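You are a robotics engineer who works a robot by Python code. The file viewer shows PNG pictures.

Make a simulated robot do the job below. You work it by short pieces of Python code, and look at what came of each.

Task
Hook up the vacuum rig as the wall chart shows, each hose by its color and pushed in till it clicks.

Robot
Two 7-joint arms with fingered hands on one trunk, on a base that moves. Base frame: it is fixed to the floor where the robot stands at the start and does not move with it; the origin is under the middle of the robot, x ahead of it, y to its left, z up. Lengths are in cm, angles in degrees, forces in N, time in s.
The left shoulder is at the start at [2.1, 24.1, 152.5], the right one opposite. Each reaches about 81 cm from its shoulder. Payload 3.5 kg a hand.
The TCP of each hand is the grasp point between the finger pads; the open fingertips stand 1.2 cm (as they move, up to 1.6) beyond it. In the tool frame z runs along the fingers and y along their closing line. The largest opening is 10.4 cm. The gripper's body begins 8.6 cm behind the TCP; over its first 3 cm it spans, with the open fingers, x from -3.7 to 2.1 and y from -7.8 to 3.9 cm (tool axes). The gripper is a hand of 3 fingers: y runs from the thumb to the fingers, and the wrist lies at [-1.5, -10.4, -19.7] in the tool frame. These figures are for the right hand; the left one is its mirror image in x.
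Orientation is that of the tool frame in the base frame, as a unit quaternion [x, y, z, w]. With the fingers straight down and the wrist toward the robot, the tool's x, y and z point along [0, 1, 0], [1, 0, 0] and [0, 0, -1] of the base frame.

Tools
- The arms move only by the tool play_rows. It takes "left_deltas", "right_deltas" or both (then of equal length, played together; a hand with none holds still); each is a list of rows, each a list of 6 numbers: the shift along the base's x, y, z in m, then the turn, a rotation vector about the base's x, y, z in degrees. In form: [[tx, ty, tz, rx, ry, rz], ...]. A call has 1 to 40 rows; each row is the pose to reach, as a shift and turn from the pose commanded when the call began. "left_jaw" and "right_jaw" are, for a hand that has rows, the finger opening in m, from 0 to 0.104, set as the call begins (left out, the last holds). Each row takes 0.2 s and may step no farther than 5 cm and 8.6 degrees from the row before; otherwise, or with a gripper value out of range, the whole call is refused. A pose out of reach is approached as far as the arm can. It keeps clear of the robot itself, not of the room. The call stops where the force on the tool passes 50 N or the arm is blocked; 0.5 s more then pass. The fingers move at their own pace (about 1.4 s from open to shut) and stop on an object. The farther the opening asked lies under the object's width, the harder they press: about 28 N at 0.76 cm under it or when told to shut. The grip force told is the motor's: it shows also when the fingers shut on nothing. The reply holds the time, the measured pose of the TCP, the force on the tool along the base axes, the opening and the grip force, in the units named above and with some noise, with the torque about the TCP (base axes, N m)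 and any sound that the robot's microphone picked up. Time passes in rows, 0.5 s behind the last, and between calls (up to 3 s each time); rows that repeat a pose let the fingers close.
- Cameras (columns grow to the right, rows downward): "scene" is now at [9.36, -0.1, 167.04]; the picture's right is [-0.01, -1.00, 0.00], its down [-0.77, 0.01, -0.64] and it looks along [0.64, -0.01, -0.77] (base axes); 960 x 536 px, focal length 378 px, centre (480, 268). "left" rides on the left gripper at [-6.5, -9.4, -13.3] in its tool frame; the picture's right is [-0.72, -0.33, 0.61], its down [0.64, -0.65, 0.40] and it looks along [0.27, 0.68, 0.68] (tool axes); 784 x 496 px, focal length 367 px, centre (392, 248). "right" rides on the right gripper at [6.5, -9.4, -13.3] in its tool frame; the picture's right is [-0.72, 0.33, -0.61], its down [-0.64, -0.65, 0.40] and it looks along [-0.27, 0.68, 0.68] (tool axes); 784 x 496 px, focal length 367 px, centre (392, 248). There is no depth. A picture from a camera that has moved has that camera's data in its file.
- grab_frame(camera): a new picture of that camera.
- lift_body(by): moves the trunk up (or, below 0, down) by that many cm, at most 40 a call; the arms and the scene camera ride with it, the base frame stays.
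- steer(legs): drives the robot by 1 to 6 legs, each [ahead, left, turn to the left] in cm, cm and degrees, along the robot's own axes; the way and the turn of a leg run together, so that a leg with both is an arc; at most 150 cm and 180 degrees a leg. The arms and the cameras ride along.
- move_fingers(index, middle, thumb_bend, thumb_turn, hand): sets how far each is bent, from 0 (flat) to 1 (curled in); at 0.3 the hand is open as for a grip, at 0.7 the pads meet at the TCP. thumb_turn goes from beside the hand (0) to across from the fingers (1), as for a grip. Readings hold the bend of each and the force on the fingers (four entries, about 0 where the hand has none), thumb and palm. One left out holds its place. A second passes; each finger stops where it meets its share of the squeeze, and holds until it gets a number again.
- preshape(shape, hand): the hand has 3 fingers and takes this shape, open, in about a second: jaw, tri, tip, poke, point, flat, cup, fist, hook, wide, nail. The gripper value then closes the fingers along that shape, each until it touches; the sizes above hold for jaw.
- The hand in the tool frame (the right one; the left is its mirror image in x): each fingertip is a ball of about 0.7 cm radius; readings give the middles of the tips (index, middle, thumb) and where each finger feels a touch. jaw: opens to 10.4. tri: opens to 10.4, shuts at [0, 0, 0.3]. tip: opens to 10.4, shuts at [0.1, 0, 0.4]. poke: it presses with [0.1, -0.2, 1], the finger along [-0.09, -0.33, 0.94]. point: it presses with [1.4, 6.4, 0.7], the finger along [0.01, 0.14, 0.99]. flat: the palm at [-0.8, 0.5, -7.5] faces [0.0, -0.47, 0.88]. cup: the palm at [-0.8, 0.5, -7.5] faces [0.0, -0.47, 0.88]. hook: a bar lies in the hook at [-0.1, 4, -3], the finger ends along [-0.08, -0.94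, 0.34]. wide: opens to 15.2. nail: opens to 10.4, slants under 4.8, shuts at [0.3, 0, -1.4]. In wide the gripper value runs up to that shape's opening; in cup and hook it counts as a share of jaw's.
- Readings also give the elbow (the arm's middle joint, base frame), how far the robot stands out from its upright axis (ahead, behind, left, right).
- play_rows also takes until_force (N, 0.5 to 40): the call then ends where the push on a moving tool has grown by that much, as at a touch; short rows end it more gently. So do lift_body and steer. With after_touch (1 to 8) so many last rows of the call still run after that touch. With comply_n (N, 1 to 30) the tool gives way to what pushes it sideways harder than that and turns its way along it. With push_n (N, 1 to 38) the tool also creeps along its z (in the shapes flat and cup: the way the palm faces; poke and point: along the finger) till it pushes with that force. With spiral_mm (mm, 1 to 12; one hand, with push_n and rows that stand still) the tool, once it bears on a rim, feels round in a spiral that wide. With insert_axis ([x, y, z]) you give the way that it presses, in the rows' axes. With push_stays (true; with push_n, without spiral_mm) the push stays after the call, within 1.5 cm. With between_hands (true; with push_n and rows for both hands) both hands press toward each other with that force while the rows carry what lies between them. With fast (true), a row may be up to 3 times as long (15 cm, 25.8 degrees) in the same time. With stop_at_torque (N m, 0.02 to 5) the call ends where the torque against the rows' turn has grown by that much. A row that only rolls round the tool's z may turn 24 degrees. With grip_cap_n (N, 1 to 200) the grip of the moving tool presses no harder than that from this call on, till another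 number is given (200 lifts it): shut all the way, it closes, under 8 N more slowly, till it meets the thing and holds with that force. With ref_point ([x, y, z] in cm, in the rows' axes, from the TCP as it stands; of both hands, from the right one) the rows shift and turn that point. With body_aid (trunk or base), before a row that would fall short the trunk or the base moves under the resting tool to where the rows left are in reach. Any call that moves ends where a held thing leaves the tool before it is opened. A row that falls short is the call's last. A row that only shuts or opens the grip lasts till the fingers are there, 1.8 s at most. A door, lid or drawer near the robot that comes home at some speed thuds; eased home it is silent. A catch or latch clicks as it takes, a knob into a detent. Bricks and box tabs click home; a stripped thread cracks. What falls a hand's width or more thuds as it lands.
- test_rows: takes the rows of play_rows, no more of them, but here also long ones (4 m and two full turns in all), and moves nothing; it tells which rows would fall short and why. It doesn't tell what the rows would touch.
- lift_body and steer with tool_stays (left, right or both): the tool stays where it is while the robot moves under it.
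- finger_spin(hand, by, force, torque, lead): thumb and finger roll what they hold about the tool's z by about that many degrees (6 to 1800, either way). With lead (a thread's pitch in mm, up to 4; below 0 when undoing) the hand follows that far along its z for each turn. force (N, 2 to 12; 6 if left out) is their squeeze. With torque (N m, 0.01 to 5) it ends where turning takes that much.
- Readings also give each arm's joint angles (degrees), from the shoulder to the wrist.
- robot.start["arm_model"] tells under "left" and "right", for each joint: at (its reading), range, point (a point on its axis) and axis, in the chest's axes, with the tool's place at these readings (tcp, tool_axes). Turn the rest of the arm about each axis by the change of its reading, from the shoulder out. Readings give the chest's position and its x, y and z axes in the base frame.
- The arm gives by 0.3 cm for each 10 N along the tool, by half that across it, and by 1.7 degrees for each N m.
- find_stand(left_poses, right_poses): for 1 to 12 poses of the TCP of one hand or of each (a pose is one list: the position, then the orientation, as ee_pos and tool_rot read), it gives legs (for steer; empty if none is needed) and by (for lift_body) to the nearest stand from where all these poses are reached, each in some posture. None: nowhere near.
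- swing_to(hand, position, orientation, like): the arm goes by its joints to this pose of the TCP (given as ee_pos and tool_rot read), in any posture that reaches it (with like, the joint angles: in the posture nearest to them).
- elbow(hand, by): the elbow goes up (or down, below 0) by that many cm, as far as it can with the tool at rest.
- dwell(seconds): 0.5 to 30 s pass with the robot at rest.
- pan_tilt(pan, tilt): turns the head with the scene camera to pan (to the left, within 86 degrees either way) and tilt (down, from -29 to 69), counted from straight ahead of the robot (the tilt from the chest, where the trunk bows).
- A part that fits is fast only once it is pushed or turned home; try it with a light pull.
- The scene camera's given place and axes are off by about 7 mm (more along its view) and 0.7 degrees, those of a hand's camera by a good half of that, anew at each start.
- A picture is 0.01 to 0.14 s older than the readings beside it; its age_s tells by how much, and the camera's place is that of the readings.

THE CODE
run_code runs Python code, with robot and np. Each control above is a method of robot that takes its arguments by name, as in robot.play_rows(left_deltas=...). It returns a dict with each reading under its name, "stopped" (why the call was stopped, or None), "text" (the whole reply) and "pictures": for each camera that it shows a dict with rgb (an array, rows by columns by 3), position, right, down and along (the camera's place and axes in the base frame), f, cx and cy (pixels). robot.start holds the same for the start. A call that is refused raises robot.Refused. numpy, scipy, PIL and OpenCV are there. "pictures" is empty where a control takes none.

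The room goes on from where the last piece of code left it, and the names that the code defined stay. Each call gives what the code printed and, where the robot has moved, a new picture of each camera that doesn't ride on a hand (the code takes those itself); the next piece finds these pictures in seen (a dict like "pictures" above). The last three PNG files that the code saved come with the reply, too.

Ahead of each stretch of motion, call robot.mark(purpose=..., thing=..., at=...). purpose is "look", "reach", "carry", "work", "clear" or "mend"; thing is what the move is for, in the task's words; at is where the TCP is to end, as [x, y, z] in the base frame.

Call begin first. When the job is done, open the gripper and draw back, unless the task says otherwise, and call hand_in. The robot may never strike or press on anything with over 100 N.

Request:
begin()

```text
The code runs in /workdir/runs/start0.
time: 0.0
left_ee_pos: [42.76, 20.18, 120.45]
left_tool_rot: [0.707, 0.707, 0.0, 0.0]
left_ft_force: [-1.0, 0.5, -0.6]
left_moment: [0.0, -0.01, -0.02]
left_grip_width: 10.37
left_grasp_force: 0.1
left_shape: jaw
left_bend: [0.3, 0.3, 0.3, 0.97]
left_finger forces: [0.0, 0.0, 0.0, 0.0, 0.0, 0.1]
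left_fingertips: [[-0.62, 5.8, 0.25], [1.04, 5.91, 0.43], [0.01, -5.97, 0.25]]
left_joint angles: [12.0, 12.1, -12.8, 123.2, 5.2, -95.9, 17.3]
left_elbow: [10.82, 29.76, 124.21]
right_ee_pos: [36.95, -17.54, 126.51]
right_tool_rot: [0.707, 0.707, 0.0, 0.0]
right_ft_force: [0.3, 0.4, -0.3]
right_moment: [-0.02, 0.02, 0.01]
right_grip_width: 10.34
right_grasp_force: 0.0
right_shape: jaw
right_bend: [0.3, 0.3, 0.3, 0.97]
right_finger forces: [0.1, 0.1, 0.0, 0.1, 0.0, 0.1]
right_fingertips: [[0.64, 5.8, 0.31], [-1.02, 5.86, 0.37], [0.08, -5.89, 0.16]]
right_joint angles: [14.0, 9.3, -17.1, 139.1, 1.7, -114.2, 20.1]
right_elbow: [11.61, -28.35, 124.22]
trunk travel left (down, up): [-61.9, 13.5]
robot x, y, heading: [0.04, 0.14, -0.2]
stands out: [50.4, 24.0, 35.7, 34.1]
chest position: [0.12, 0.03, 152.49]
chest axes: [[1.0, 0.0, -0.004], [0.0, 1.0, 0.0], [0.004, 0.0, 1.0]]
head pan, tilt: [-0.7, 50.5]
at 0 s; pictures: scene
```

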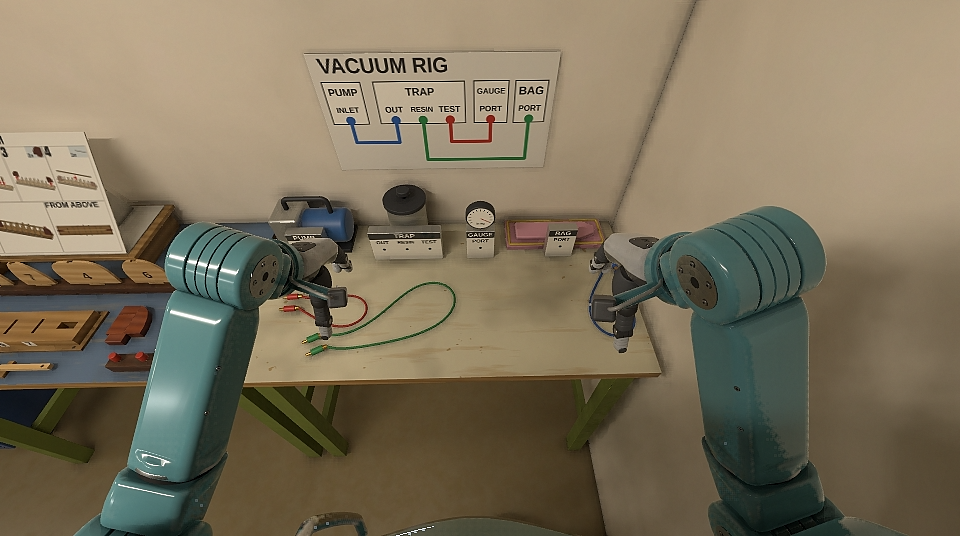

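```python
import numpy as np, cv2
from PIL import Image
print(robot.start.keys())
print(robot.start['arm_model'])
P={}
for c in ['scene','left','right']:
    r=robot.grab_frame(camera=c)
    p=r['pictures'][c]; P[c]=p
    print(c,{k:(np.round(v,3) if k!='rgb' else v.shape) for k,v in p.items() if not isinstance(v,str)})
im=Image.fromarray(P['scene']['rgb']).crop((240,160,680,400)).resize((1760,960),Image.LANCZOS); im.save('s.png')
Image.fromarray(P['left']['rgb']).save('l.png'); Image.fromarray(P['right']['rgb']).save('r.png')
```

```text
dict_keys(['stopped', 'text', 'time', 'left_ee_pos', 'left_tool_rot', 'left_ft_force', 'left_moment', 'left_grip_width', 'left_grasp_force', 'left_shape', 'left_bend', 'left_finger forces', 'left_fingertips', 'left_joint angles', 'left_elbow', 'right_ee_pos', 'right_tool_rot', 'right_ft_force', 'right_moment', 'right_grip_width', 'right_grasp_force', 'right_shape', 'right_bend', 'right_finger forces', 'right_fingertips', 'right_joint angles', 'right_elbow', 'trunk travel left (down, up)', 'robot x, y, heading', 'stands out', 'chest position', 'chest axes', 'head pan, tilt', 'pictures', 'arm_model'])
{'left': {'at': [12.0, 12.07, -12.81, 123.25, 5.19, -95.88, 17.31], 'range': [[-66.0, 170.0], [-23.0, 147.0], [-147.0, 147.0], [2.0, 144.0], [-164.0, 164.0], [-115.0, 115.0], [-172.0, 172.0]], 'point': [[2.0, 17.35, 0.0], [2.0, 24.05, 0.0], [3.84, 25.94, -8.65], [10.9, 29.74, -28.4], [19.09, 27.26, -24.6], [32.23, 21.66, -12.18], [35.56, 21.66, -16.56]], 'axis': [[0.0, -1.0, 0.0], [0.9781, 0.0, 0.2079], [-0.2033, -0.2091, 0.9565], [-0.1744, -0.9536, -0.2455], [-0.6942, 0.2959, -0.6561], [-0.2369, -0.9547, -0.18], [-0.605, 0.0, 0.7962]], 'slides': [False, False, False, False, False, False, False], 'tcp': [42.76, 20.15, -31.86], 'tool_axes':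 [[0.0, 1.0, 0.0], [1.0, 0.0, 0.004], [0.004, 0.0, -1.0]]}, 'right': {'at': [14.0, 9.34, -17.12, 139.15, 1.66, -114.24, 20.07], 'range': [[-66.0, 170.0], [-23.0, 147.0], [-147.0, 147.0], [2.0, 144.0], [-164.0, 164.0], [-115.0, 115.0], [-172.0, 172.0]], 'point': [[2.0, -17.35, 0.0], [2.0, -24.05, 0.0], [4.16, -25.52, -8.66], [11.9, -28.11, -28.35], [18.25, -25.0, -22.21], [26.46, -19.08, -6.22], [29.78, -19.08, -10.6]], 'axis': [[0.0, -1.0, 0.0], [-0.9703, 0.0, -0.2419], [0.2387, -0.1624, -0.9574], [0.2481, -0.943, 0.2218], [0.4336, 0.3128, 0.845], [0.2731, -0.9393, 0.2076], [0.6049, -0.0001, -0.7963]], 'slides': [False, False, False, False, False, False, False], 'tcp': [36.98, -17.57, -25.9], 'tool_axes': [[0.0001, 1.0, 0.0], [1.0, -0.0001, 0.0039], [0.0039, 0.0, -1.0]]}}
scene {'position': array([ 9.3600e+00, -1.0000e-01,  1.6704e+02]), 'right': array([-0.012, -1.   ,  0.   ]), 'down': array([-0.771,  0.01 , -0.636]), 'along': array([ 0.636, -0.008, -0.771]), 'f': np.float64(377.7), 'cx': np.float64(480.0), 'cy': np.float64(268.0), 'age_s': np.float64(0.125), 'rgb': (536, 960, 3)}
left {'position': array([ 33.28,  13.69, 133.65]), 'right': array([-0.326, -0.72 , -0.613]), 'down': array([-0.654,  0.64 , -0.404]), 'along': array([ 0.683,  0.269, -0.679]), 'f': np.float64(367.4), 'cx': np.float64(392.0), 'cy': np.float64(248.0), 'age_s': np.float64(0.115), 'rgb': (496, 784, 3)}
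right {'position': array([ 27.57, -11.07, 139.73]), 'right': array([ 0.326, -0.72 ,  0.613]), 'down': array([-0.651, -0.641, -0.406]), 'along': array([ 0.685, -0.267, -0.678]), 'f': np.float64(367.4), 'cx': np.float64(392.0), 'cy': np.float64(248.0), 'age_s': np.float64(0.139), 'rgb': (496, 784, 3)}
at 0 s; pictures: s.png, l.png, r.png
```

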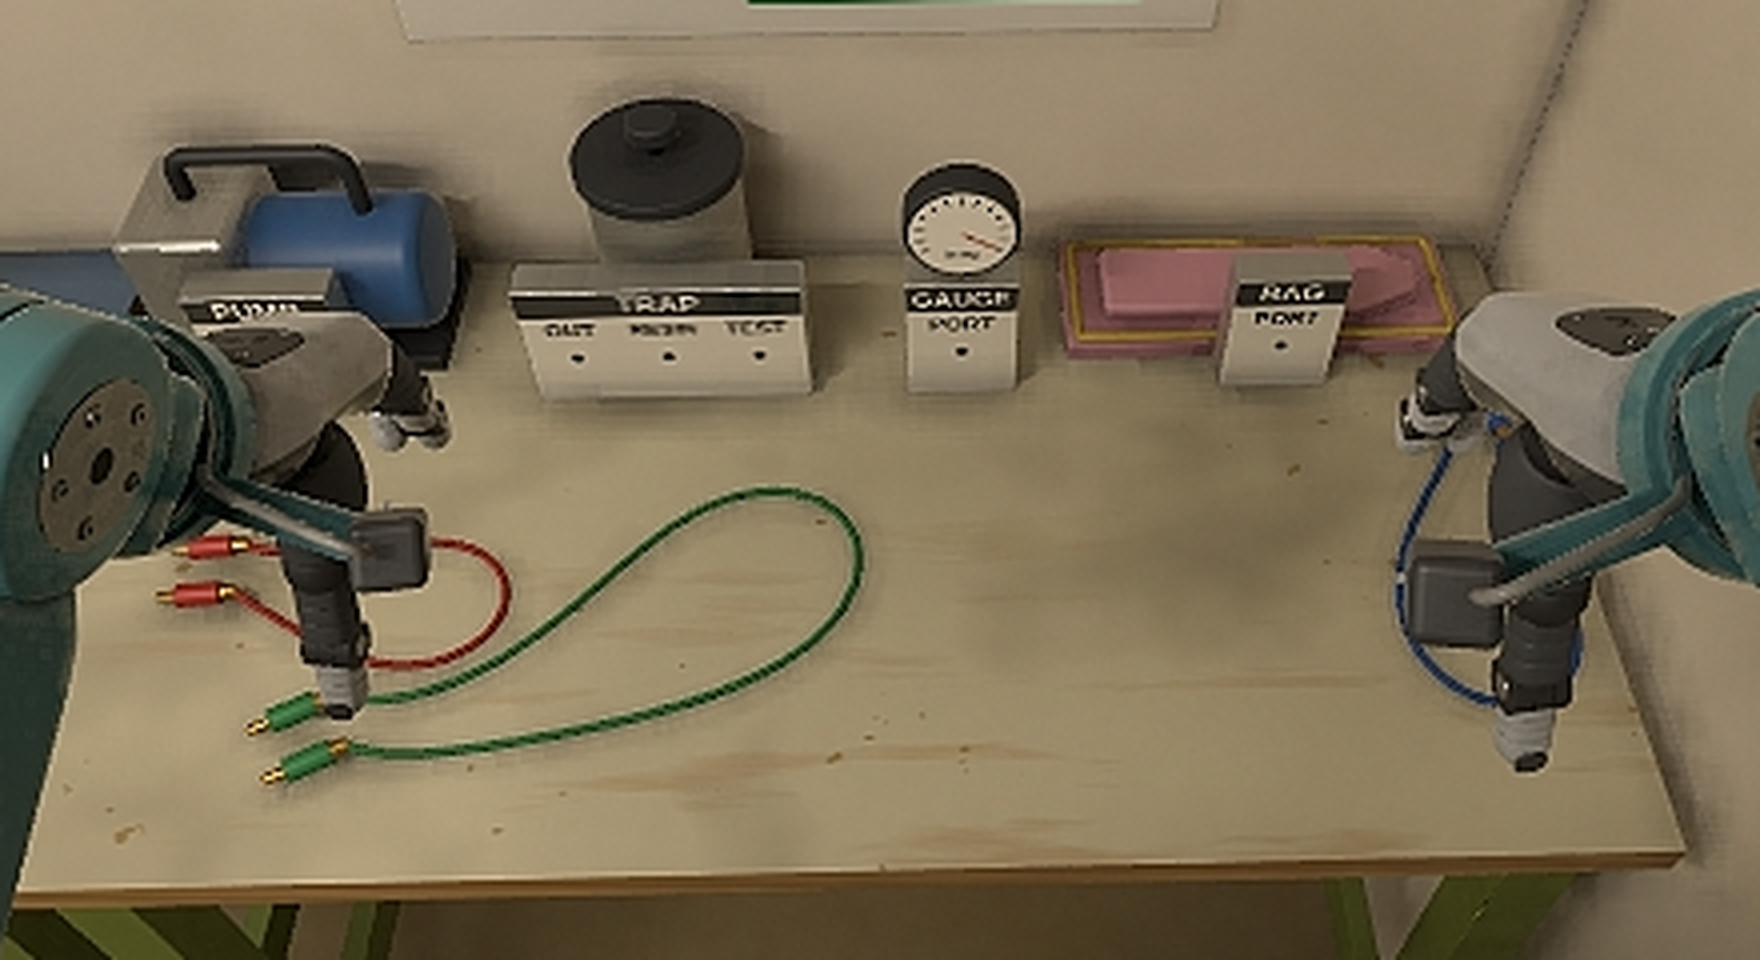

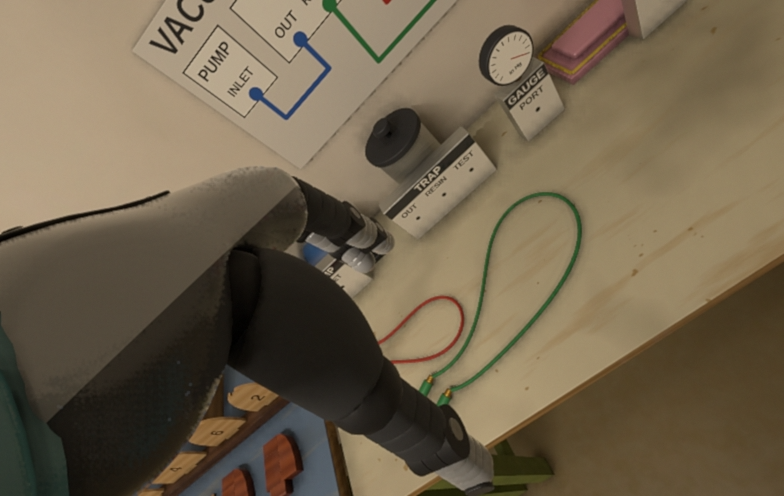

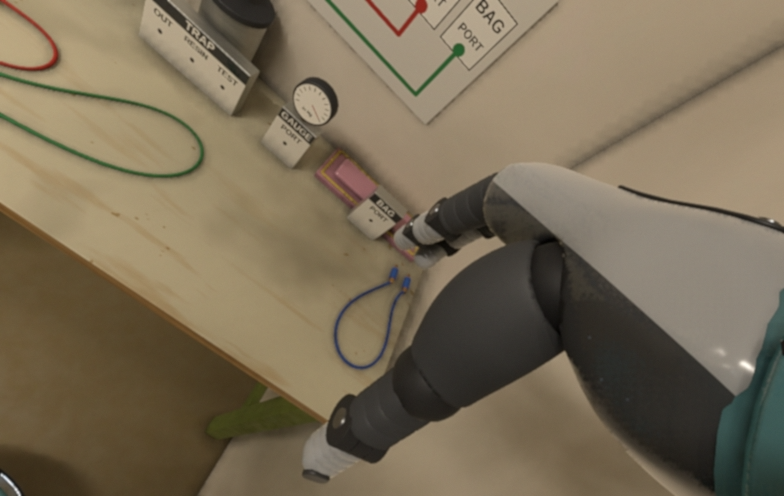

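```python
def zoom(p,box,s,name,grid=20):
    from PIL import ImageDraw
    rgb=p['rgb'] if isinstance(p,dict) else p
    im=Image.fromarray(rgb).crop(box).resize((int((box[2]-box[0])*s),int((box[3]-box[1])*s)),Image.BICUBIC)
    d=ImageDraw.Draw(im)
    if grid:
        for x in range((box[0]//grid+1)*grid,box[2],grid):
            X=(x-box[0]+0.5)*s; d.line([(X,0),(X,8)],fill=(255,255,0)); d.text((X+2,8),str(x),fill=(255,255,0))
        for y in range((box[1]//grid+1)*grid,box[3],grid):
            Y=(y-box[1]+0.5)*s; d.line([(0,Y),(8,Y)],fill=(255,255,0)); d.text((10,Y-5),str(y),fill=(255,255,0))
    im.save(name)
def ray(p,u,v):
    d=np.array(p['along'])+(u-p['cx'])/p['f']*np.array(p['right'])+(v-p['cy'])/p['f']*np.array(p['down'])
    return np.array(p['position'],float),d/np.linalg.norm(d)
def tri(obs):
    A=np.zeros((3,3));b=np.zeros(3);rs=[]
    for p,u,v in obs:
        o,d=ray(p,u,v);M=np.eye(3)-np.outer(d,d);A+=M;b+=M@o;rs.append((o,M))
    X=np.linalg.solve(A,b)
    return X,[round(float(np.linalg.norm(M@(X-o))),2) for o,M in rs]
def onz(p,u,v,z):
    o,d=ray(p,u,v);return o+d*(z-o[2])/d[2]
def onx(p,u,v,x):
    o,d=ray(p,u,v);return o+d*(x-o[0])/d[0]
def proj(p,X):
    d=np.array(X)-p['position'];z=d@p['along']
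    return np.array([p['cx']+p['f']*(d@p['right'])/z,p['cy']+p['f']*(d@p['down'])/z])
P0=dict(P)
zoom(P['scene'],(360,190,620,280),6,'s.png')
zoom(P['left'],(320,40,600,300),4,'l.png')
zoom(P['right'],(120,0,440,320),4,'r.png')
```

```text
at 0 s; pictures: s.png, l.png, r.png
```

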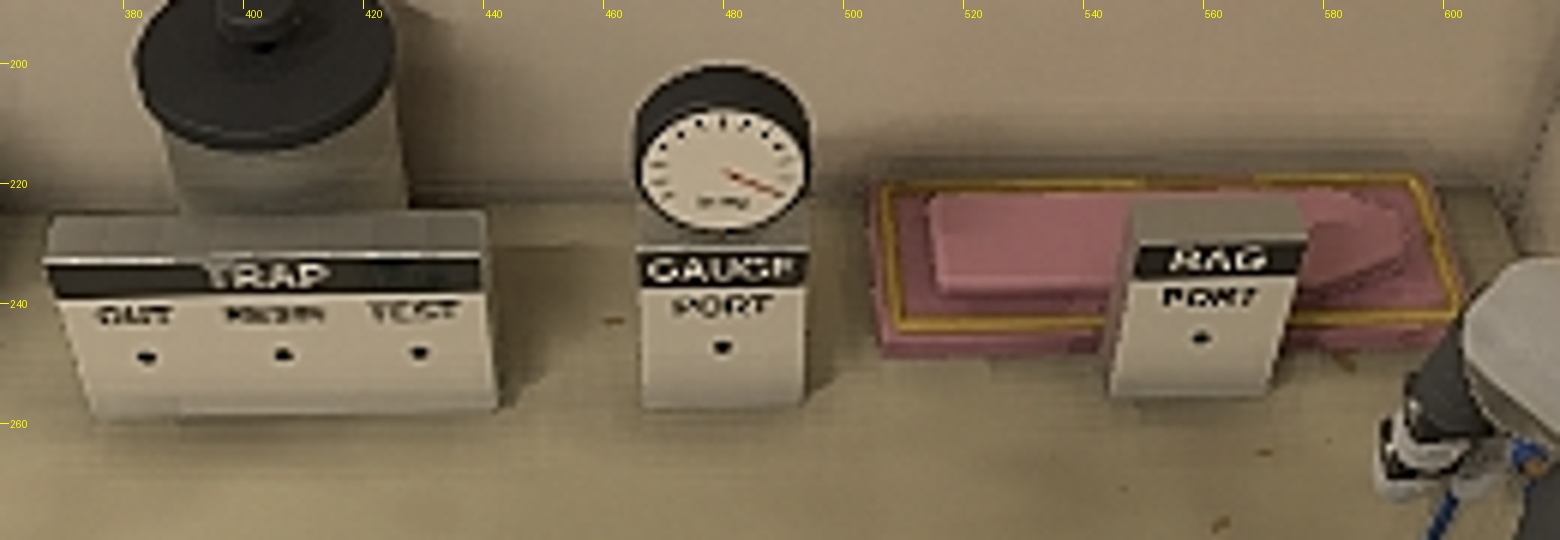

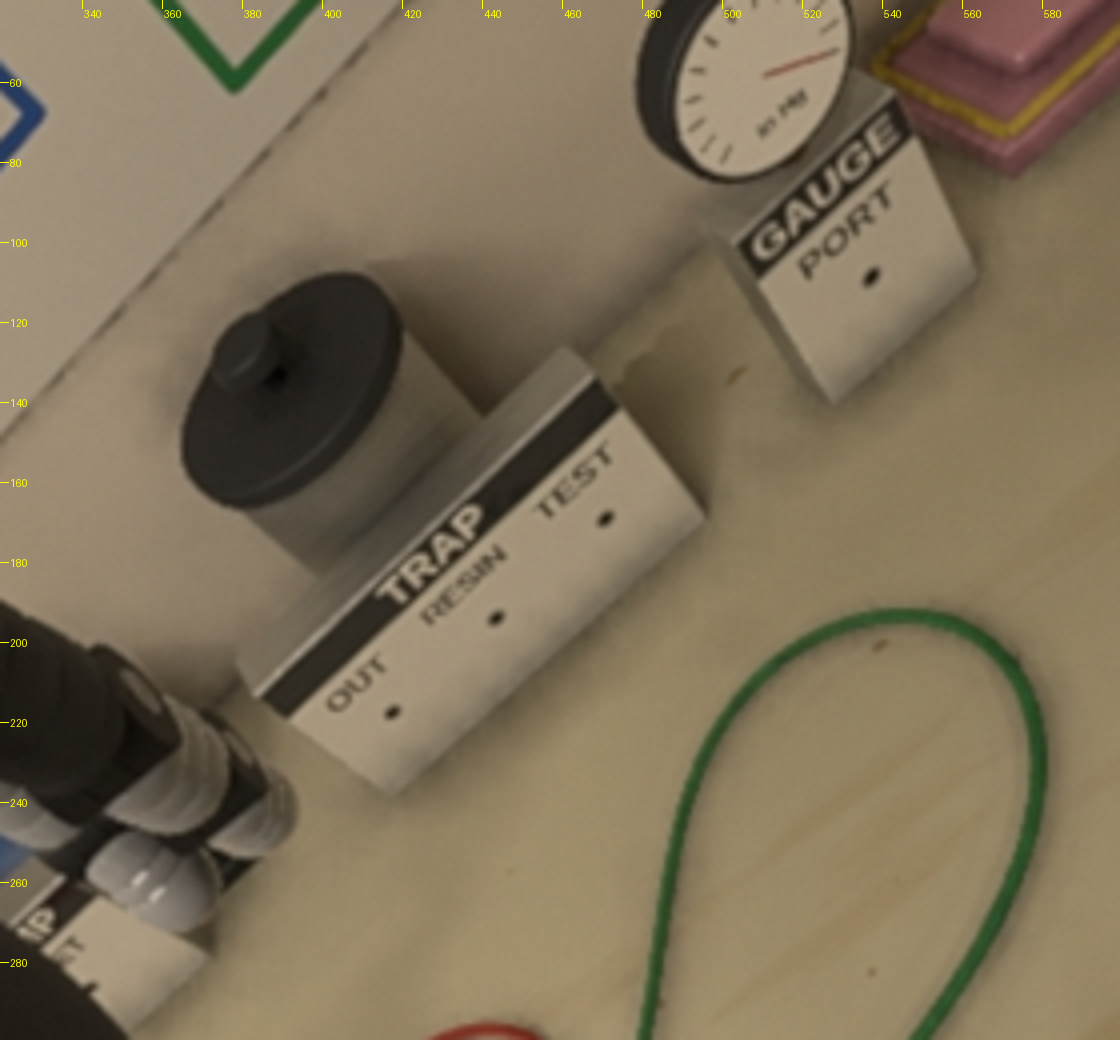

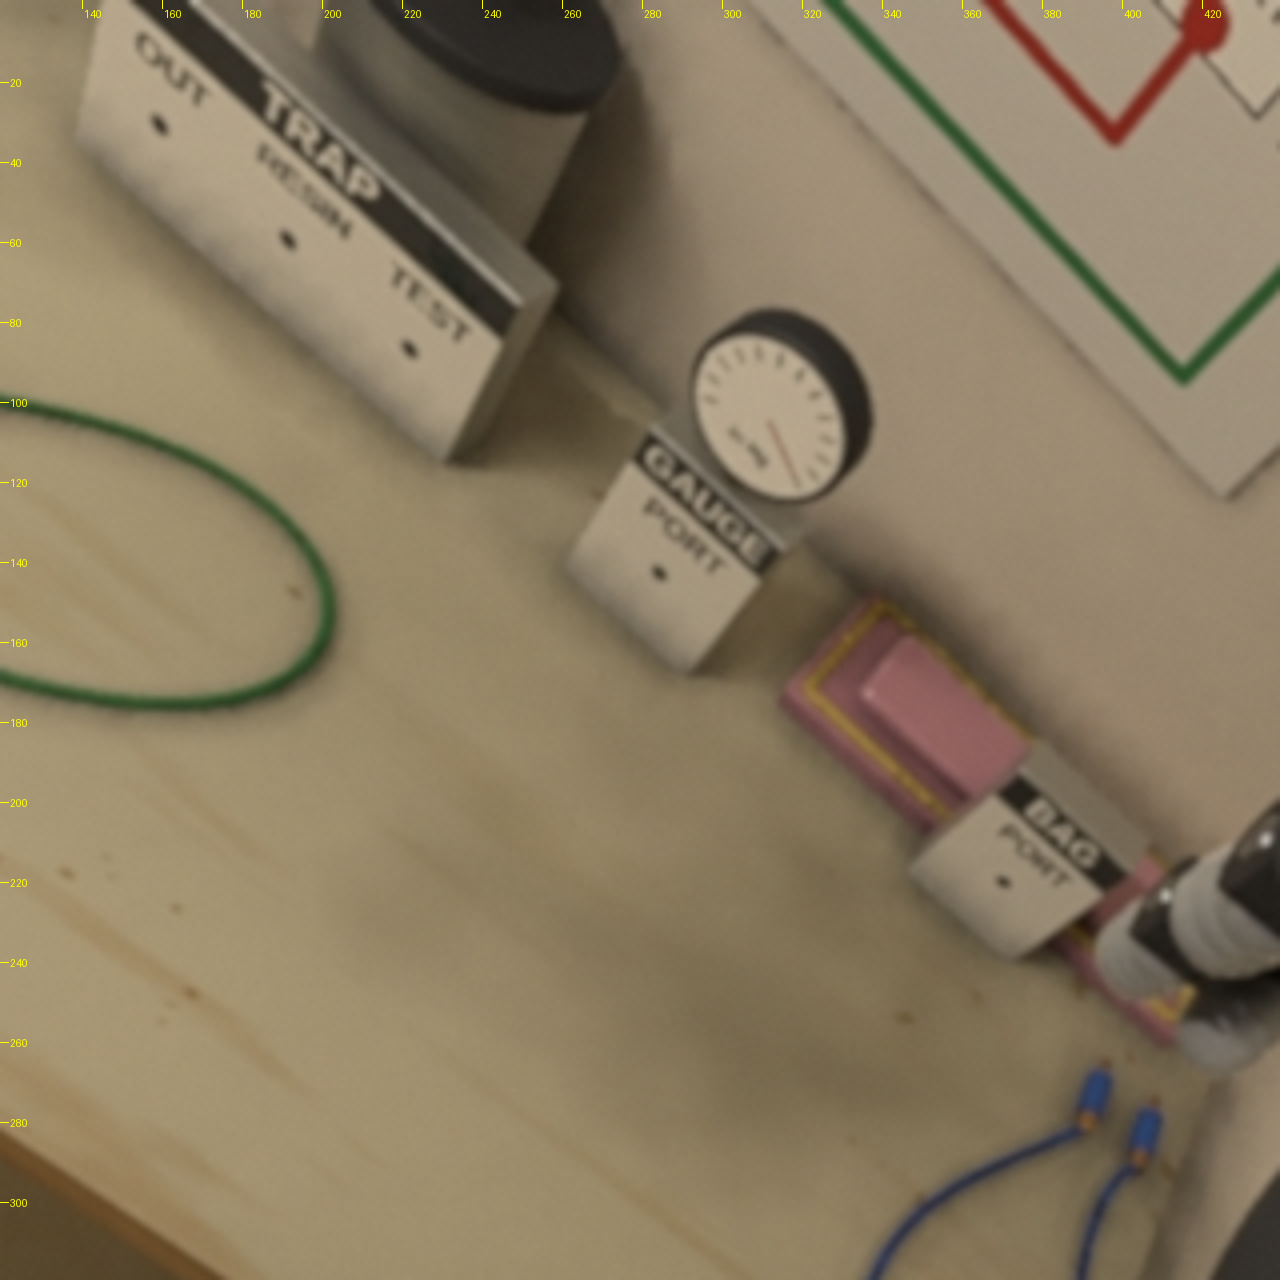

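```python
def blob(p,u,v,r=4):
    g=p['rgb'].astype(float).mean(2); u0,v0=int(round(u)),int(round(v))
    w=g[v0-r:v0+r+1,u0-r:u0+r+1]; bg=np.percentile(w,70); m=np.clip(bg-w-0.25*(bg-w.min()),0,None)
    yy,xx=np.mgrid[v0-r:v0+r+1,u0-r:u0+r+1]
    return float((m*xx).sum()/m.sum()),float((m*yy).sum()/m.sum())
S,L,R=P0['scene'],P0['left'],P0['right']
obs={'OUT':[(S,384,249),(L,417.5,217.5),(R,159.3,30.6)],
'RESIN':[(S,406.7,248.6),(L,443.5,194),(R,191.5,59.3)],
'TEST':[(S,429.4,248.3),(L,470.8,169),(R,221.8,86.7)],
'GAUGE':[(S,480,247.3),(L,537.3,108.6),(R,284.3,142.7)],
'BAG':[(S,559.6,245.8),(R,370.4,220)]}
for k,o in obs.items():
    o=[(p,*blob(p,u,v,3)) for p,u,v in o]; obs[k]=o
    print(k,[np.round(x[1:],1) for x in o],tri(o), tri(o[1:]) if len(o)>2 else '')
print('gauge bl',tri([(S,466.5,257.5),(L,528,140),(R,261,141)]))
print('gauge br',tri([(S,493.7,257.2),(L,564,107),(R,291.5,168)]))
print('trap br',tri([(S,442.3,257.5),(L,496,168.5),(R,230.5,115)]))
print('trap tr',tri([(S,440.6,232),(L,468.5,133.5),(R,249.5,76)]))
print('speck',tri([(S,445.3,290.3),(L,539.5,200.8),(R,193,147.3)]))
zoom(S,(260,270,400,370),10,'s.png',10)
zoom(L,(360,280,480,430),7,'l.png',10)
zoom(R,(320,250,440,380),8,'r.png',10)
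```

```text
OUT [array([384. , 249.1]), array([417.7, 217.7]), array([159.5,  30.8])] (array([83.3928869 , 25.92772477, 85.9711484 ]), [0.88, 0.83, 0.34]) (array([82.20533364, 24.98899098, 86.96470422]), [0.38, 0.38])
RESIN [array([406.8, 248.7]), array([443.6, 194.1]), array([191.5,  59.6])] (array([83.0484559 , 19.25968692, 86.37029396]), [0.88, 0.76, 0.36]) (array([82.2598656 , 18.59994729, 86.950395  ]), [0.36, 0.36])
TEST [array([429.4, 248.4]), array([471. , 169.3]), array([222. ,  86.9])] (array([82.74740637, 12.69766214, 86.71291317]), [0.87, 0.7, 0.39]) (array([82.29033035, 12.20117028, 86.95489971]), [0.35, 0.35])
GAUGE [array([479.9, 247.4]), array([537.4, 108.8]), array([284.4, 142.9])] (array([82.33486876, -1.68670401, 87.25367995]), [0.8, 0.59, 0.41]) (array([82.31925274, -2.06041361, 87.01550938]), [0.3, 0.3])
BAG [array([559.8, 245.9]), array([370.4, 220. ])] (array([ 89.68539599, -26.21342309,  80.30627685]), [0.18, 0.18]) 
gauge bl (array([82.11146003,  2.12943284, 83.38240482]), [0.87, 0.62, 0.55])
gauge br (array([82.05613473, -5.57395486, 83.52874644]), [0.59, 0.43, 0.41])
trap br (array([82.49444436,  9.25966676, 82.91294614]), [0.91, 0.69, 0.45])
trap tr (array([83.05176627,  9.23555575, 92.89700937]), [0.69, 0.65, 0.27])
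speck (array([70.57535156,  8.03994607, 83.08861814]), [0.65, 0.5, 0.42])
at 0 s; pictures: s.png, l.png, r.png
```

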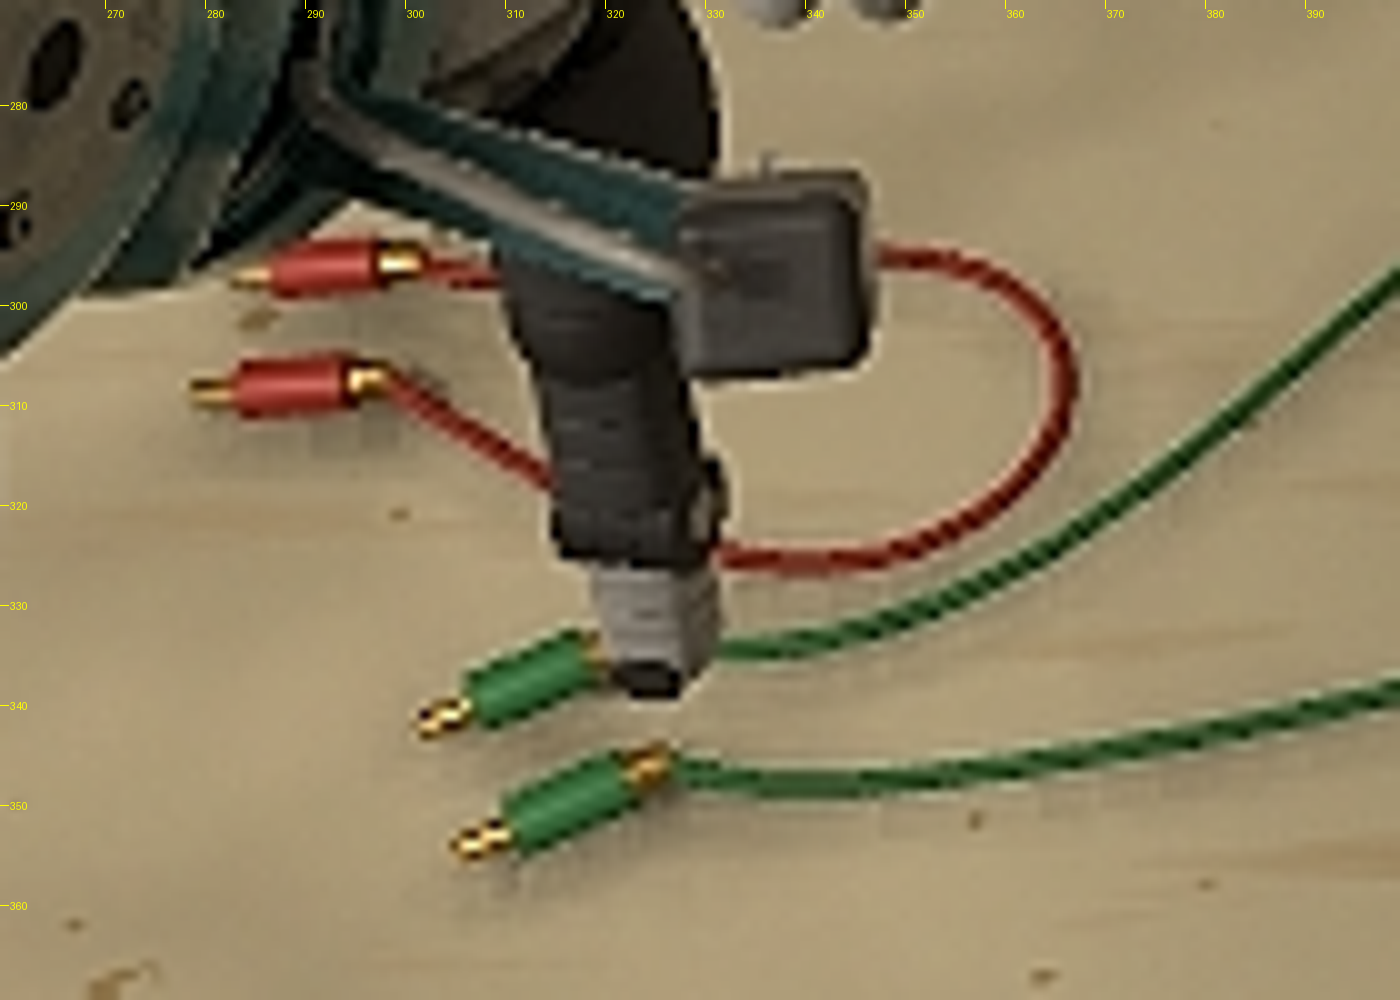

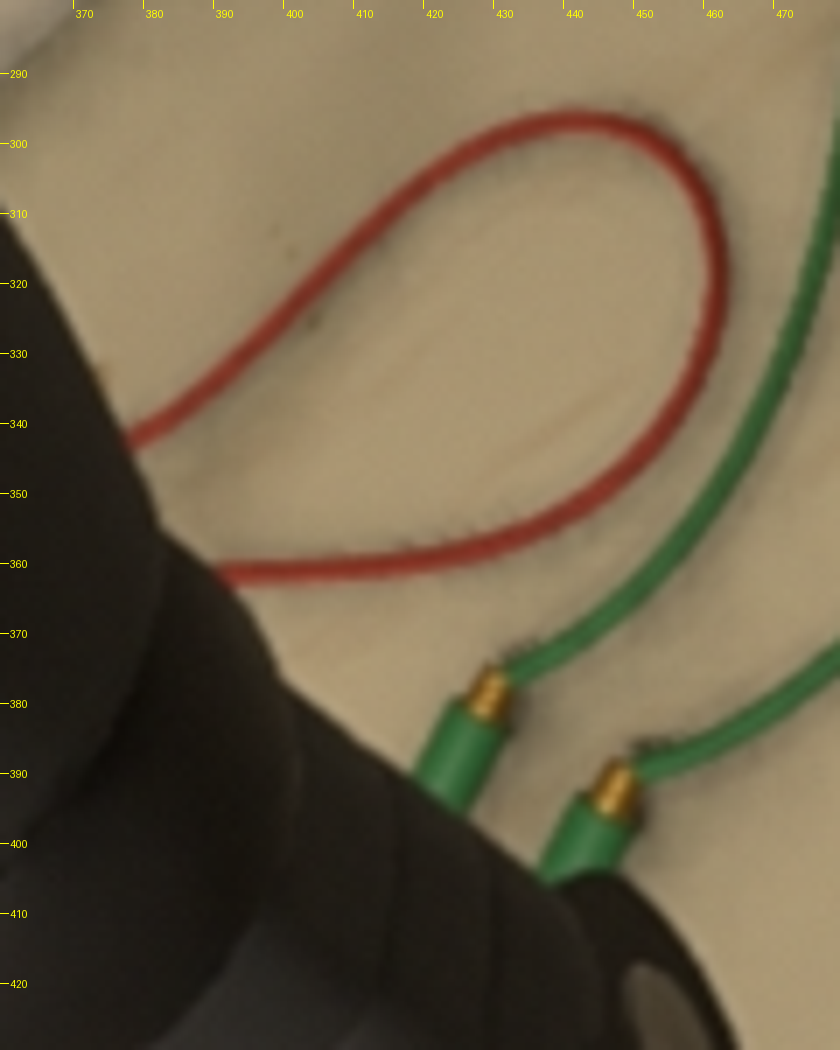

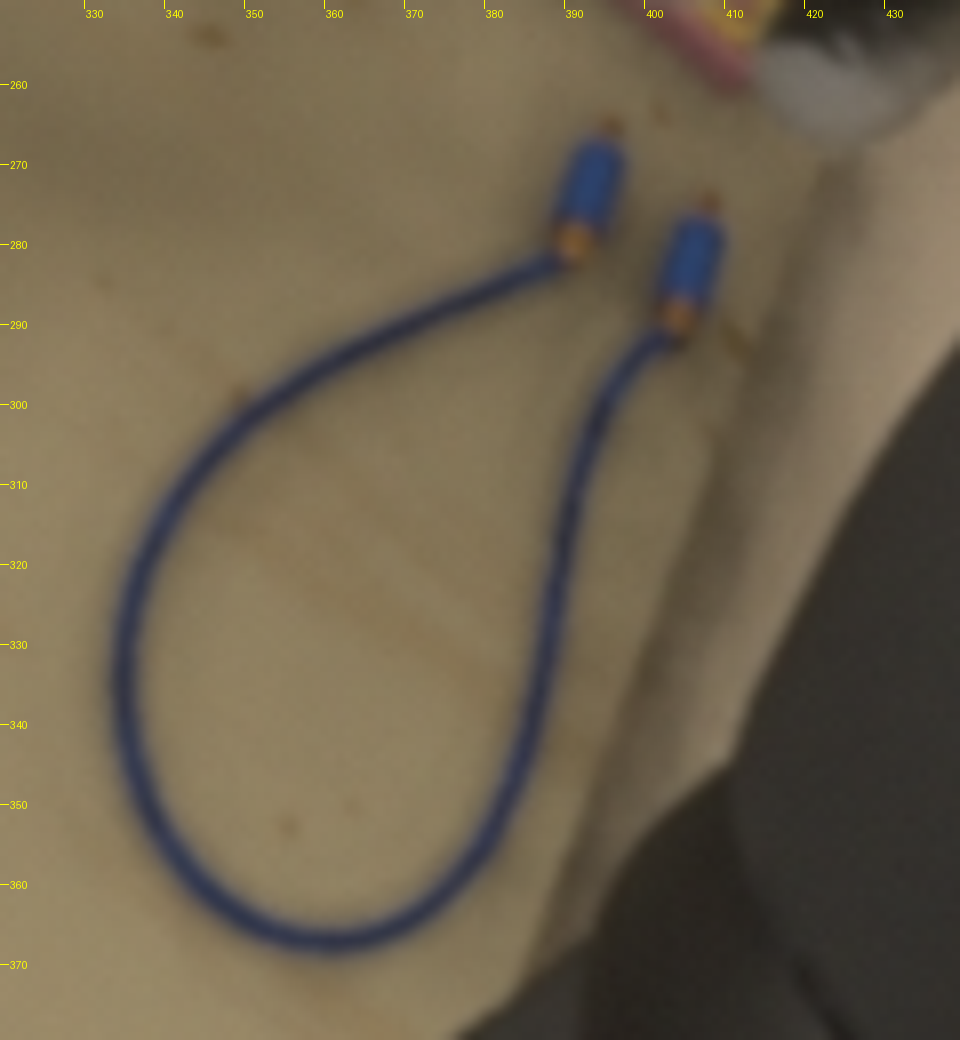

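```python
from scipy.spatial.transform import Rotation as Rot
from scipy.optimize import least_squares
np.set_printoptions(precision=2,suppress=True,linewidth=160)
# adjust the scene camera to the hand cameras
pts=[(k,o) for k,o in obs.items() if len(o)==3]
ex=[[(S,466.5,257.5),(L,528,140),(R,261,141)],[(S,493.7,257.2),(L,564,107),(R,291.5,168)],[(S,442.3,257.5),(L,496,168.5),(R,230.5,115)],[(S,445.3,290.3),(L,539.5,200.8),(R,193,147.3)],
 [(S,*blob(S,423,120,3)),(L,330,4)],]
allo=[o for k,o in pts]+ex[:4]+[[(S,427,159.3),(L,378,60)],[(S,526.5,157.7),(R,415.5,94)],[(S,326,345.3),(L,449.3,389.5)],obs['BAG'],[(S,528.7,118.7),(R,458.5,50)],[(S,351,121),(L,256.5,94)],[(S,396.5,120.3),(L,300.5,39)],[(S,563,277.5-0.2),(R,345.5,254)]][:7]
def adj(p,x):
    q=dict(p);Rr=Rot.from_rotvec(np.radians(x[3:6]))
    q['position']=p['position']+x[:3]
    for k in['right','down','along']:q[k]=Rr.apply(p[k])
    return q
def res(x):
    cams={id(S):adj(S,x[:6]),id(L):adj(L,x[6:12]),id(R):adj(R,x[12:18])}
    r=list(x[:3]/0.5)+list(x[3:6]/0.45)+list(x[6:9]/0.3)+list(x[9:12]/0.3)+list(x[12:15]/0.3)+list(x[15:18]/0.3)
    for i,o in enumerate(allo):
        X=x[18+3*i:21+3*i]
        for p,u,v in o: r+=list((proj(cams[id(p)],X)-[u,v])/(0.3 if i<4 else 0.8))
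    return r
x0=np.concatenate([np.zeros(18)]+[tri(o)[0] for o in allo])
s=least_squares(res,x0);print(s.cost,s.x[:18]);print(s.x[18:].reshape(-1,3))
Sa,La,Ra=adj(S,s.x[:6]),adj(L,s.x[6:12]),adj(R,s.x[12:18])
zt=82.7
for n,a,b in[('redfar',(282.5,297.6),(302,295.7)),('rednear',(278.5,308.7),(298.3,307.2)),('greenfar',(301,342.3),(322,333.5)),('greennear',(304.6,354.7),(326.5,344.8))]:
    A,B=onz(Sa,*a,zt+.75),onz(Sa,*b,zt+.75);d=A-B;print(n,A,B,np.linalg.norm(d),np.degrees(np.arctan2(d[1],d[0])))
for n,a,b in[('blueL',(396,264),(390.5,282.5)),('blueR',(408.5,273.5),(403.5,291.5))]:
    A,B=onz(Ra,*a,zt+.75),onz(Ra,*b,zt+.75);d=A-B;print(n,A,B,np.linalg.norm(d),np.degrees(np.arctan2(d[1],d[0])))
print('table corners',onz(Sa,661,372,zt),onz(Sa,246,383,zt),onz(Sa,610,221,zt),onz(Ra,409,305,zt),onz(Ra,387,368,zt))
print('floor-wall',onz(Sa,590,447,0),onz(Sa,605,534,0))
print('legs',onz(Sa,578,449,0),onz(Sa,340,456,0),onz(Sa,315,456,0),onz(Sa,80,462,0))
print('bag',onx(Sa,559.8,245.9,82.4),'pump',onx(La,342,286,82.4))
def length(p,pp):
    X=np.array([onz(p,u,v,zt+.3) for u,v in pp]);return np.linalg.norm(np.diff(X,axis=0),axis=1).sum(),X
print(length(Ra,[(390,282),(370,290),(350,301),(338,316),(335,335),(340,356),(350,365),(361,367),(373,363),(381,353),(387,336),(390,314),(395,299),(403,291)]))
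print(length(Sa,[(302,296),(325,297),(347,295),(358,297),(366,307),(362,317),(350,324),(332,325),(315,318),(298,307)])[0])
print(length(Sa,[(322,334),(340,334),(365,324),(400,296),(420,285),(436,283),(450,288),(455,299),(448,316),(430,329),(400,339),(345,348),(326,346)])[0])
```

```text
6.6956639284927775 [ 0.19 -0.25 -0.36 -0.24  0.12 -0.31  0.15  0.2   0.06  0.24 -0.15  0.12 -0.22 -0.11  0.07 -0.21  0.13  0.05]
[[ 83.85  25.88  85.35]
 [ 83.88  19.28  85.37]
 [ 83.89  12.67  85.4 ]
 [ 83.94  -2.03  85.48]
 [ 83.86   1.87  81.37]
 [ 83.94  -6.03  81.4 ]
 [ 83.94   9.19  81.18]
 [ 71.85   8.01  81.21]
 [ 98.22  12.23 105.66]
 [ 98.34 -14.63 105.75]
 [ 54.34  36.24  82.9 ]
 [ 85.08 -25.59  84.54]
 [ 99.52 -14.59 116.68]
 [ 98.74  30.24 116.73]
 [ 98.9   18.93 116.78]]
redfar [68.41 51.05 83.45] [68.96 46.03 83.45] 5.053516749972986 96.19312690881824
rednear [64.88 50.99 83.45] [65.28 45.96 83.45] 5.042096348950566 94.4573757169161
greenfar [54.97 42.36 83.45] [57.34 37.83 83.45] 5.113600875296048 117.6403290912256
greennear [51.63 40.57 83.45] [54.19 35.96 83.45] 5.265739111969619 119.0524912481894
blueL [ 81.23 -36.1   83.45] [ 76.07 -36.78  83.45] 5.2113208729776765 7.457784253813768
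blueR [ 81.6  -39.9   83.45] [ 76.54 -40.49  83.45] 5.091688619198727 6.69918169273383
table corners [ 46.25 -43.91  82.7 ] [45.12 52.4  82.7 ] [ 97.44 -44.01  82.7 ] [ 75.28 -43.4   82.7 ] [ 59.91 -43.94  82.7 ]
floor-wall [ 50.45 -47.03   0.  ] [ 21.1  -46.52   0.  ]
legs [ 49.77 -41.95   0.  ] [48.76 54.95  0.  ] [48.93 65.05  0.  ] [ 48.29 158.33   0.  ]
bag [ 82.4  -24.74  87.49] pump [82.4  46.31 86.68]
(np.float64(49.6972522073284), array([[ 76.47, -36.83,  83.  ],
       [ 71.35, -33.54,  83.  ],
       [ 66.24, -30.88,  83.  ],
       [ 62.04, -30.22,  83.  ],
       [ 58.63, -31.45,  83.  ],
       [ 56.01, -34.1 ,  83.  ],
       [ 55.77, -36.57,  83.  ],
       [ 56.73, -38.69,  83.  ],
       [ 58.8 , -40.61,  83.  ],
       [ 61.48, -41.36,  83.  ],
       [ 65.3 , -41.16,  83.  ],
       [ 69.91, -39.86,  83.  ],
       [ 73.78, -39.55,  83.  ],
       [ 76.95, -40.56,  83.  ]]))
42.19089035030799
78.76585054465721
at 0 s; pictures: none, as the robot has not moved
```

```python
def toolR(hand,phi,alpha,roll=0):
    d=np.array([np.cos(np.radians(phi)),np.sin(np.radians(phi)),0]);k=np.array([0,0,1.]);a=np.radians(alpha)
    z=d*np.sin(a)-k*np.cos(a); x=d*np.cos(a)+k*np.sin(a)
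    if hand=='right': x=-x
    M=np.column_stack([x,np.cross(z,x),z])
    return Rot.from_rotvec(d*np.radians(roll))*Rot.from_matrix(M)
def pose(p,R_): return [float(v) for v in p]+[float(v) for v in R_.as_quat()]
A=18
sets={'green+resin':[pose([53,38,83],toolR('left',119,A)),pose([80.5,19,86.5],toolR('left',0,A))],
'bag':[pose([80.5,-24.7,86.5],toolR('left',0,A))],
'green+bag':[pose([56,40,83],toolR('left',119,A)),pose([80.5,-24.7,86.5],toolR('left',0,A))],
'red':[pose([65,48,83],toolR('left',95,A)),pose([80.5,12,86.5],toolR('left',0,A)),pose([80.5,-2,86.5],toolR('left',0,A))],
'blue':[pose([79,-37,83],toolR('left',7,A))],
'pump':[pose([80.5,46.5,86.5],toolR('left',0,A))]}
for k,v in sets.items():
    try:
        r=robot.find_stand(left_poses=v);print(k,r['text'])
    except Exception as e: print(k,e)
print(robot.start['text'])
```

```text
green+resin legs: [[30.0, -7.5, 0.0]]
by: -30.0
bag legs: [[22.5, -15.0, 0.0]]
by: -50.0
green+bag legs: [[22.5, -15.0, 0.0]]
by: -50.0
red legs: [[22.5, -7.5, 0.0]]
by: -40.0
blue legs: [[22.5, -15.0, 0.0], [0.0, 0.0, -15.0]]
by: -50.0
pump legs: [[30.0, 15.0, 0.0]]
by: -30.0
time: 0.0
left_ee_pos: [42.76, 20.18, 120.45]
left_tool_rot: [0.707, 0.707, 0.0, 0.0]
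left_ft_force: [-1.0, 0.5, -0.6]
left_moment: [0.0, -0.01, -0.02]
left_grip_width: 10.37
left_grasp_force: 0.1
left_shape: jaw
left_bend: [0.3, 0.3, 0.3, 0.97]
left_finger forces: [0.0, 0.0, 0.0, 0.0, 0.0, 0.1]
left_fingertips: [[-0.62, 5.8, 0.25], [1.04, 5.91, 0.43], [0.01, -5.97, 0.25]]
left_joint angles: [12.0, 12.1, -12.8, 123.2, 5.2, -95.9, 17.3]
left_elbow: [10.82, 29.76, 124.21]
right_ee_pos: [36.95, -17.54, 126.51]
right_tool_rot: [0.707, 0.707, 0.0, 0.0]
right_ft_force: [0.3, 0.4, -0.3]
right_moment: [-0.02, 0.02, 0.01]
right_grip_width: 10.34
right_grasp_force: 0.0
right_shape: jaw
right_bend: [0.3, 0.3, 0.3, 0.97]
right_finger forces: [0.1, 0.1, 0.0, 0.1, 0.0, 0.1]
right_fingertips: [[0.64, 5.8, 0.31], [-1.02, 5.86, 0.37], [0.08, -5.89, 0.16]]
right_joint angles: [14.0, 9.3, -17.1, 139.1, 1.7, -114.2, 20.1]
right_elbow: [11.61, -28.35, 124.22]
trunk travel left (down, up): [-61.9, 13.5]
robot x, y, heading: [0.04, 0.14, -0.2]
stands out: [50.4, 24.0, 35.7, 34.1]
chest position: [0.12, 0.03, 152.49]
chest axes: [[1.0, 0.0, -0.004], [0.0, 1.0, 0.0], [0.004, 0.0, 1.0]]
head pan, tilt: [-0.7, 50.5]
at 0 s; pictures: scene
```

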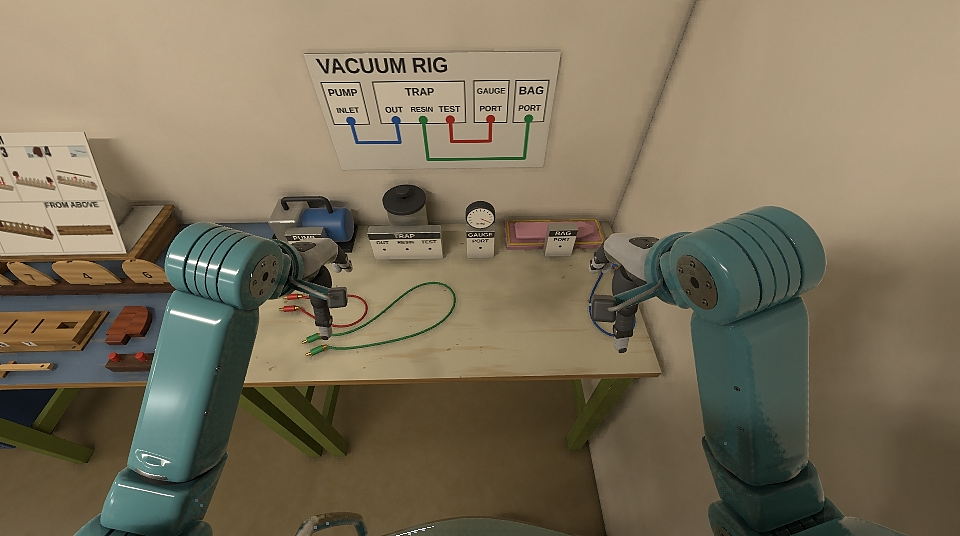

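```python
AM=robot.start['arm_model']
def fk(hand,q,full=False):
    m=AM[hand];Rr=np.eye(3);t=np.zeros(3);pts=[]
    for i in range(7):
        p=np.array(m['point'][i]);a=np.array(m['axis'][i]);a=a/np.linalg.norm(a)
        pts.append(Rr@p+t)
        Ri=Rot.from_rotvec(a*np.radians(q[i]-m['at'][i])).as_matrix()
        t=t+Rr@(p-Ri@p);Rr=Rr@Ri
    X=Rr@np.array(m['tcp'])+t;M=Rr@np.array(m['tool_axes']).T
    return (X,M,pts) if full else (X,M)
def chest(bx,by,h,z): return np.array([bx,by,z]),Rot.from_euler('z',h,degrees=True).as_matrix()
def ik(hand,X,R_,ch,q0=None,w=0.003):
    c,C=ch;Xc=C.T@(np.array(X)-c);Mc=C.T@R_.as_matrix();m=AM[hand]
    q0=np.array(m['at'] if q0 is None else q0,float);rg=np.array(m['range'])
    lo,hi=rg[:,0]+3,rg[:,1]-3
    def f(q):
        x,M=fk(hand,q)
        return np.concatenate([x-Xc,np.degrees(Rot.from_matrix(M@Mc.T).as_rotvec())*0.5,w*(q-q0)])
    s=least_squares(f,np.clip(q0,lo+.1,hi-.1),bounds=(lo,hi))
    x,M,pts=fk(hand,s.x,True)
    return s.x,float(np.linalg.norm(s.fun[:6])),C@pts[3]+c,C@pts[5]+c
def show(n,hand,X,R_,ch,q0=None):
    q,e,el,wr=ik(hand,X,R_,ch,q0);print(f'{n:12s}',np.round(q),'err %.2f'%e,'elbow',np.round(el),'wrist',np.round(wr));return q
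for st in [(24,8,0,117),(24,0,0,113),(24,-4,-20,113)]:
    print(st);ch=chest(*st)
    show('green','left',[53,38,83],toolR('left',119,A),ch)
    show('red','left',[68,48,83],toolR('left',95,A),ch)
    for n,y in[('pump',46.5),('resin',19),('gauge',-2),('bag',-24.7)]: show(n,'left',[81,y,86],toolR('left',0,A),ch)
    show('blue L','left',[79,-37,83],toolR('left',7,A),ch)
    show('blue Rrev','right',[79,-37,83],toolR('left',7,A),ch)
    show('out R','right',[81,25.5,86],toolR('right',0,A),ch)
    show('out Rrev','right',[81,25.5,86],toolR('left',0,A),ch)
zoom(S,(260,440,640,536),4,'s.png')
zoom(S,(220,330,700,536),3,'l.png')
```

```text
(24, 8, 0, 117)
green        [  -8.   17.  -16.  140.  -27. -112.   30.] err 0.00 elbow [25. 40. 88.] wrist [ 46.  29. 102.]
red          [  8.  29.  -1. 113.   8. -85.   7.] err 0.00 elbow [33. 47. 91.] wrist [ 58.  42. 102.]
pump         [  60.   25.    6.   32.   48.  -95. -117.] err 0.02 elbow [ 51.  45. 106.] wrist [ 76.  57. 105.]
resin        [ 46.   5. -13.  66.  47. -86. -80.] err 0.01 elbow [50. 34. 98.] wrist [ 76.  29. 105.]
gauge        [ 58. -20. -18.  37.  33. -67. -73.] err 0.01 elbow [ 51.  21. 105.] wrist [ 76.   8. 105.]
bag          [ 74. -20. -90.  39.  81. -31. -39.] err 11.56 elbow [ 52.  19. 109.] wrist [ 68.  -3. 105.]
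blue L       [ 68. -20. -90.  48.  55. -26. -10.] err 20.60 elbow [ 51.  19. 107.] wrist [ 63.  -6. 102.]
blue Rrev    [ 31.  15.   4.  79. -20. -86.  77.] err 0.00 elbow [ 44. -24.  94.] wrist [ 70. -28. 101.]
out R        [ 76. -20. -87.  23. 100. -43. -64.] err 2.00 elbow [ 53.  -3. 110.] wrist [ 74.  14. 105.]
out Rrev     [ 75. -20. -90.  47.  45. -96. 159.] err 13.16 elbow [ 52.  -3. 110.] wrist [ 66.  21. 106.]
(24, 0, 0, 113)
green        [  -5.   20.    4.  141.  -12. -112.   18.] err 1.36 elbow [26. 35. 85.] wrist [ 48.  29. 102.]
red          [ 10.  36.  11. 109.  19. -85.  -3.] err 0.00 elbow [33. 42. 90.] wrist [ 58.  42. 102.]
pump         [  75.   32.    9.   12.   39.  -94. -128.] err 1.85 elbow [ 51.  40. 109.] wrist [ 74.  56. 105.]
resin        [ 49.  12.  -7.  68.  51. -95. -83.] err 0.01 elbow [50. 30. 96.] wrist [ 76.  29. 105.]
gauge        [ 53.  -9. -20.  59.  39. -82. -69.] err 0.01 elbow [51. 19. 97.] wrist [ 76.   8. 105.]
bag          [ 80. -20. -90.  33.  94. -39. -49.] err 5.61 elbow [ 53.  11. 108.] wrist [ 72. -10. 105.]
blue L       [ 73. -20. -90.  46.  66. -31. -17.] err 13.63 elbow [ 52.  11. 105.] wrist [ 66. -13. 101.]
blue Rrev    [ 33.   8.  -3.  87. -26. -98.  79.] err 0.00 elbow [ 45. -28.  90.] wrist [ 70. -28. 101.]
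out R        [ 79. -20. -90.  34.  93. -39. -47.] err 6.13 elbow [ 53. -11. 108.] wrist [ 71.  10. 105.]
out Rrev     [ 80. -20. -90.  52.  50. -95. 162.] err 18.53 elbow [ 53. -11. 108.] wrist [ 64.  15. 106.]
(24, -4, -20, 113)
green        [ -23.    9.   51.  141.    4. -100.    5.] err 4.99 elbow [27. 28. 85.] wrist [ 50.  32. 101.]
red          [-15.  29.  56. 115.  27. -85. -17.] err 0.00 elbow [35. 35. 88.] wrist [ 58.  42. 102.]
pump         [  51.   59.   22.   23.   52. -105. -130.] err 0.04 elbow [ 55.  38. 106.] wrist [ 76.  57. 105.]
resin        [  24.   34.   17.   92.   63. -101.  -77.] err 0.00 elbow [52. 30. 92.] wrist [ 76.  29. 105.]
gauge        [ 36.  19. -10.  93.  48. -90. -57.] err 0.00 elbow [55. 20. 91.] wrist [ 76.   8. 105.]
bag          [ 55.  -8. -22.  57.  30. -73. -51.] err 0.01 elbow [57.  4. 98.] wrist [ 76. -14. 105.]
blue L       [ 77. -20. -85.  18.  79. -39. -32.] err 2.08 elbow [ 55.  -3. 107.] wrist [ 72. -25. 102.]
blue Rrev    [ 50. -11. -21.  56. -27. -87.  89.] err 0.01 elbow [ 43. -29.  96.] wrist [ 70. -28. 101.]
out R        [ 73. -20. -90.  59.  79. -31. -39.] err 18.14 elbow [ 47. -24. 105.] wrist [ 63.  -2. 103.]
out Rrev     [ 74. -20. -90.  72.  42. -85. 159.] err 29.89 elbow [ 47. -24. 105.] wrist [ 58.   1. 105.]
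at 0 s; pictures: s.png, l.png
```

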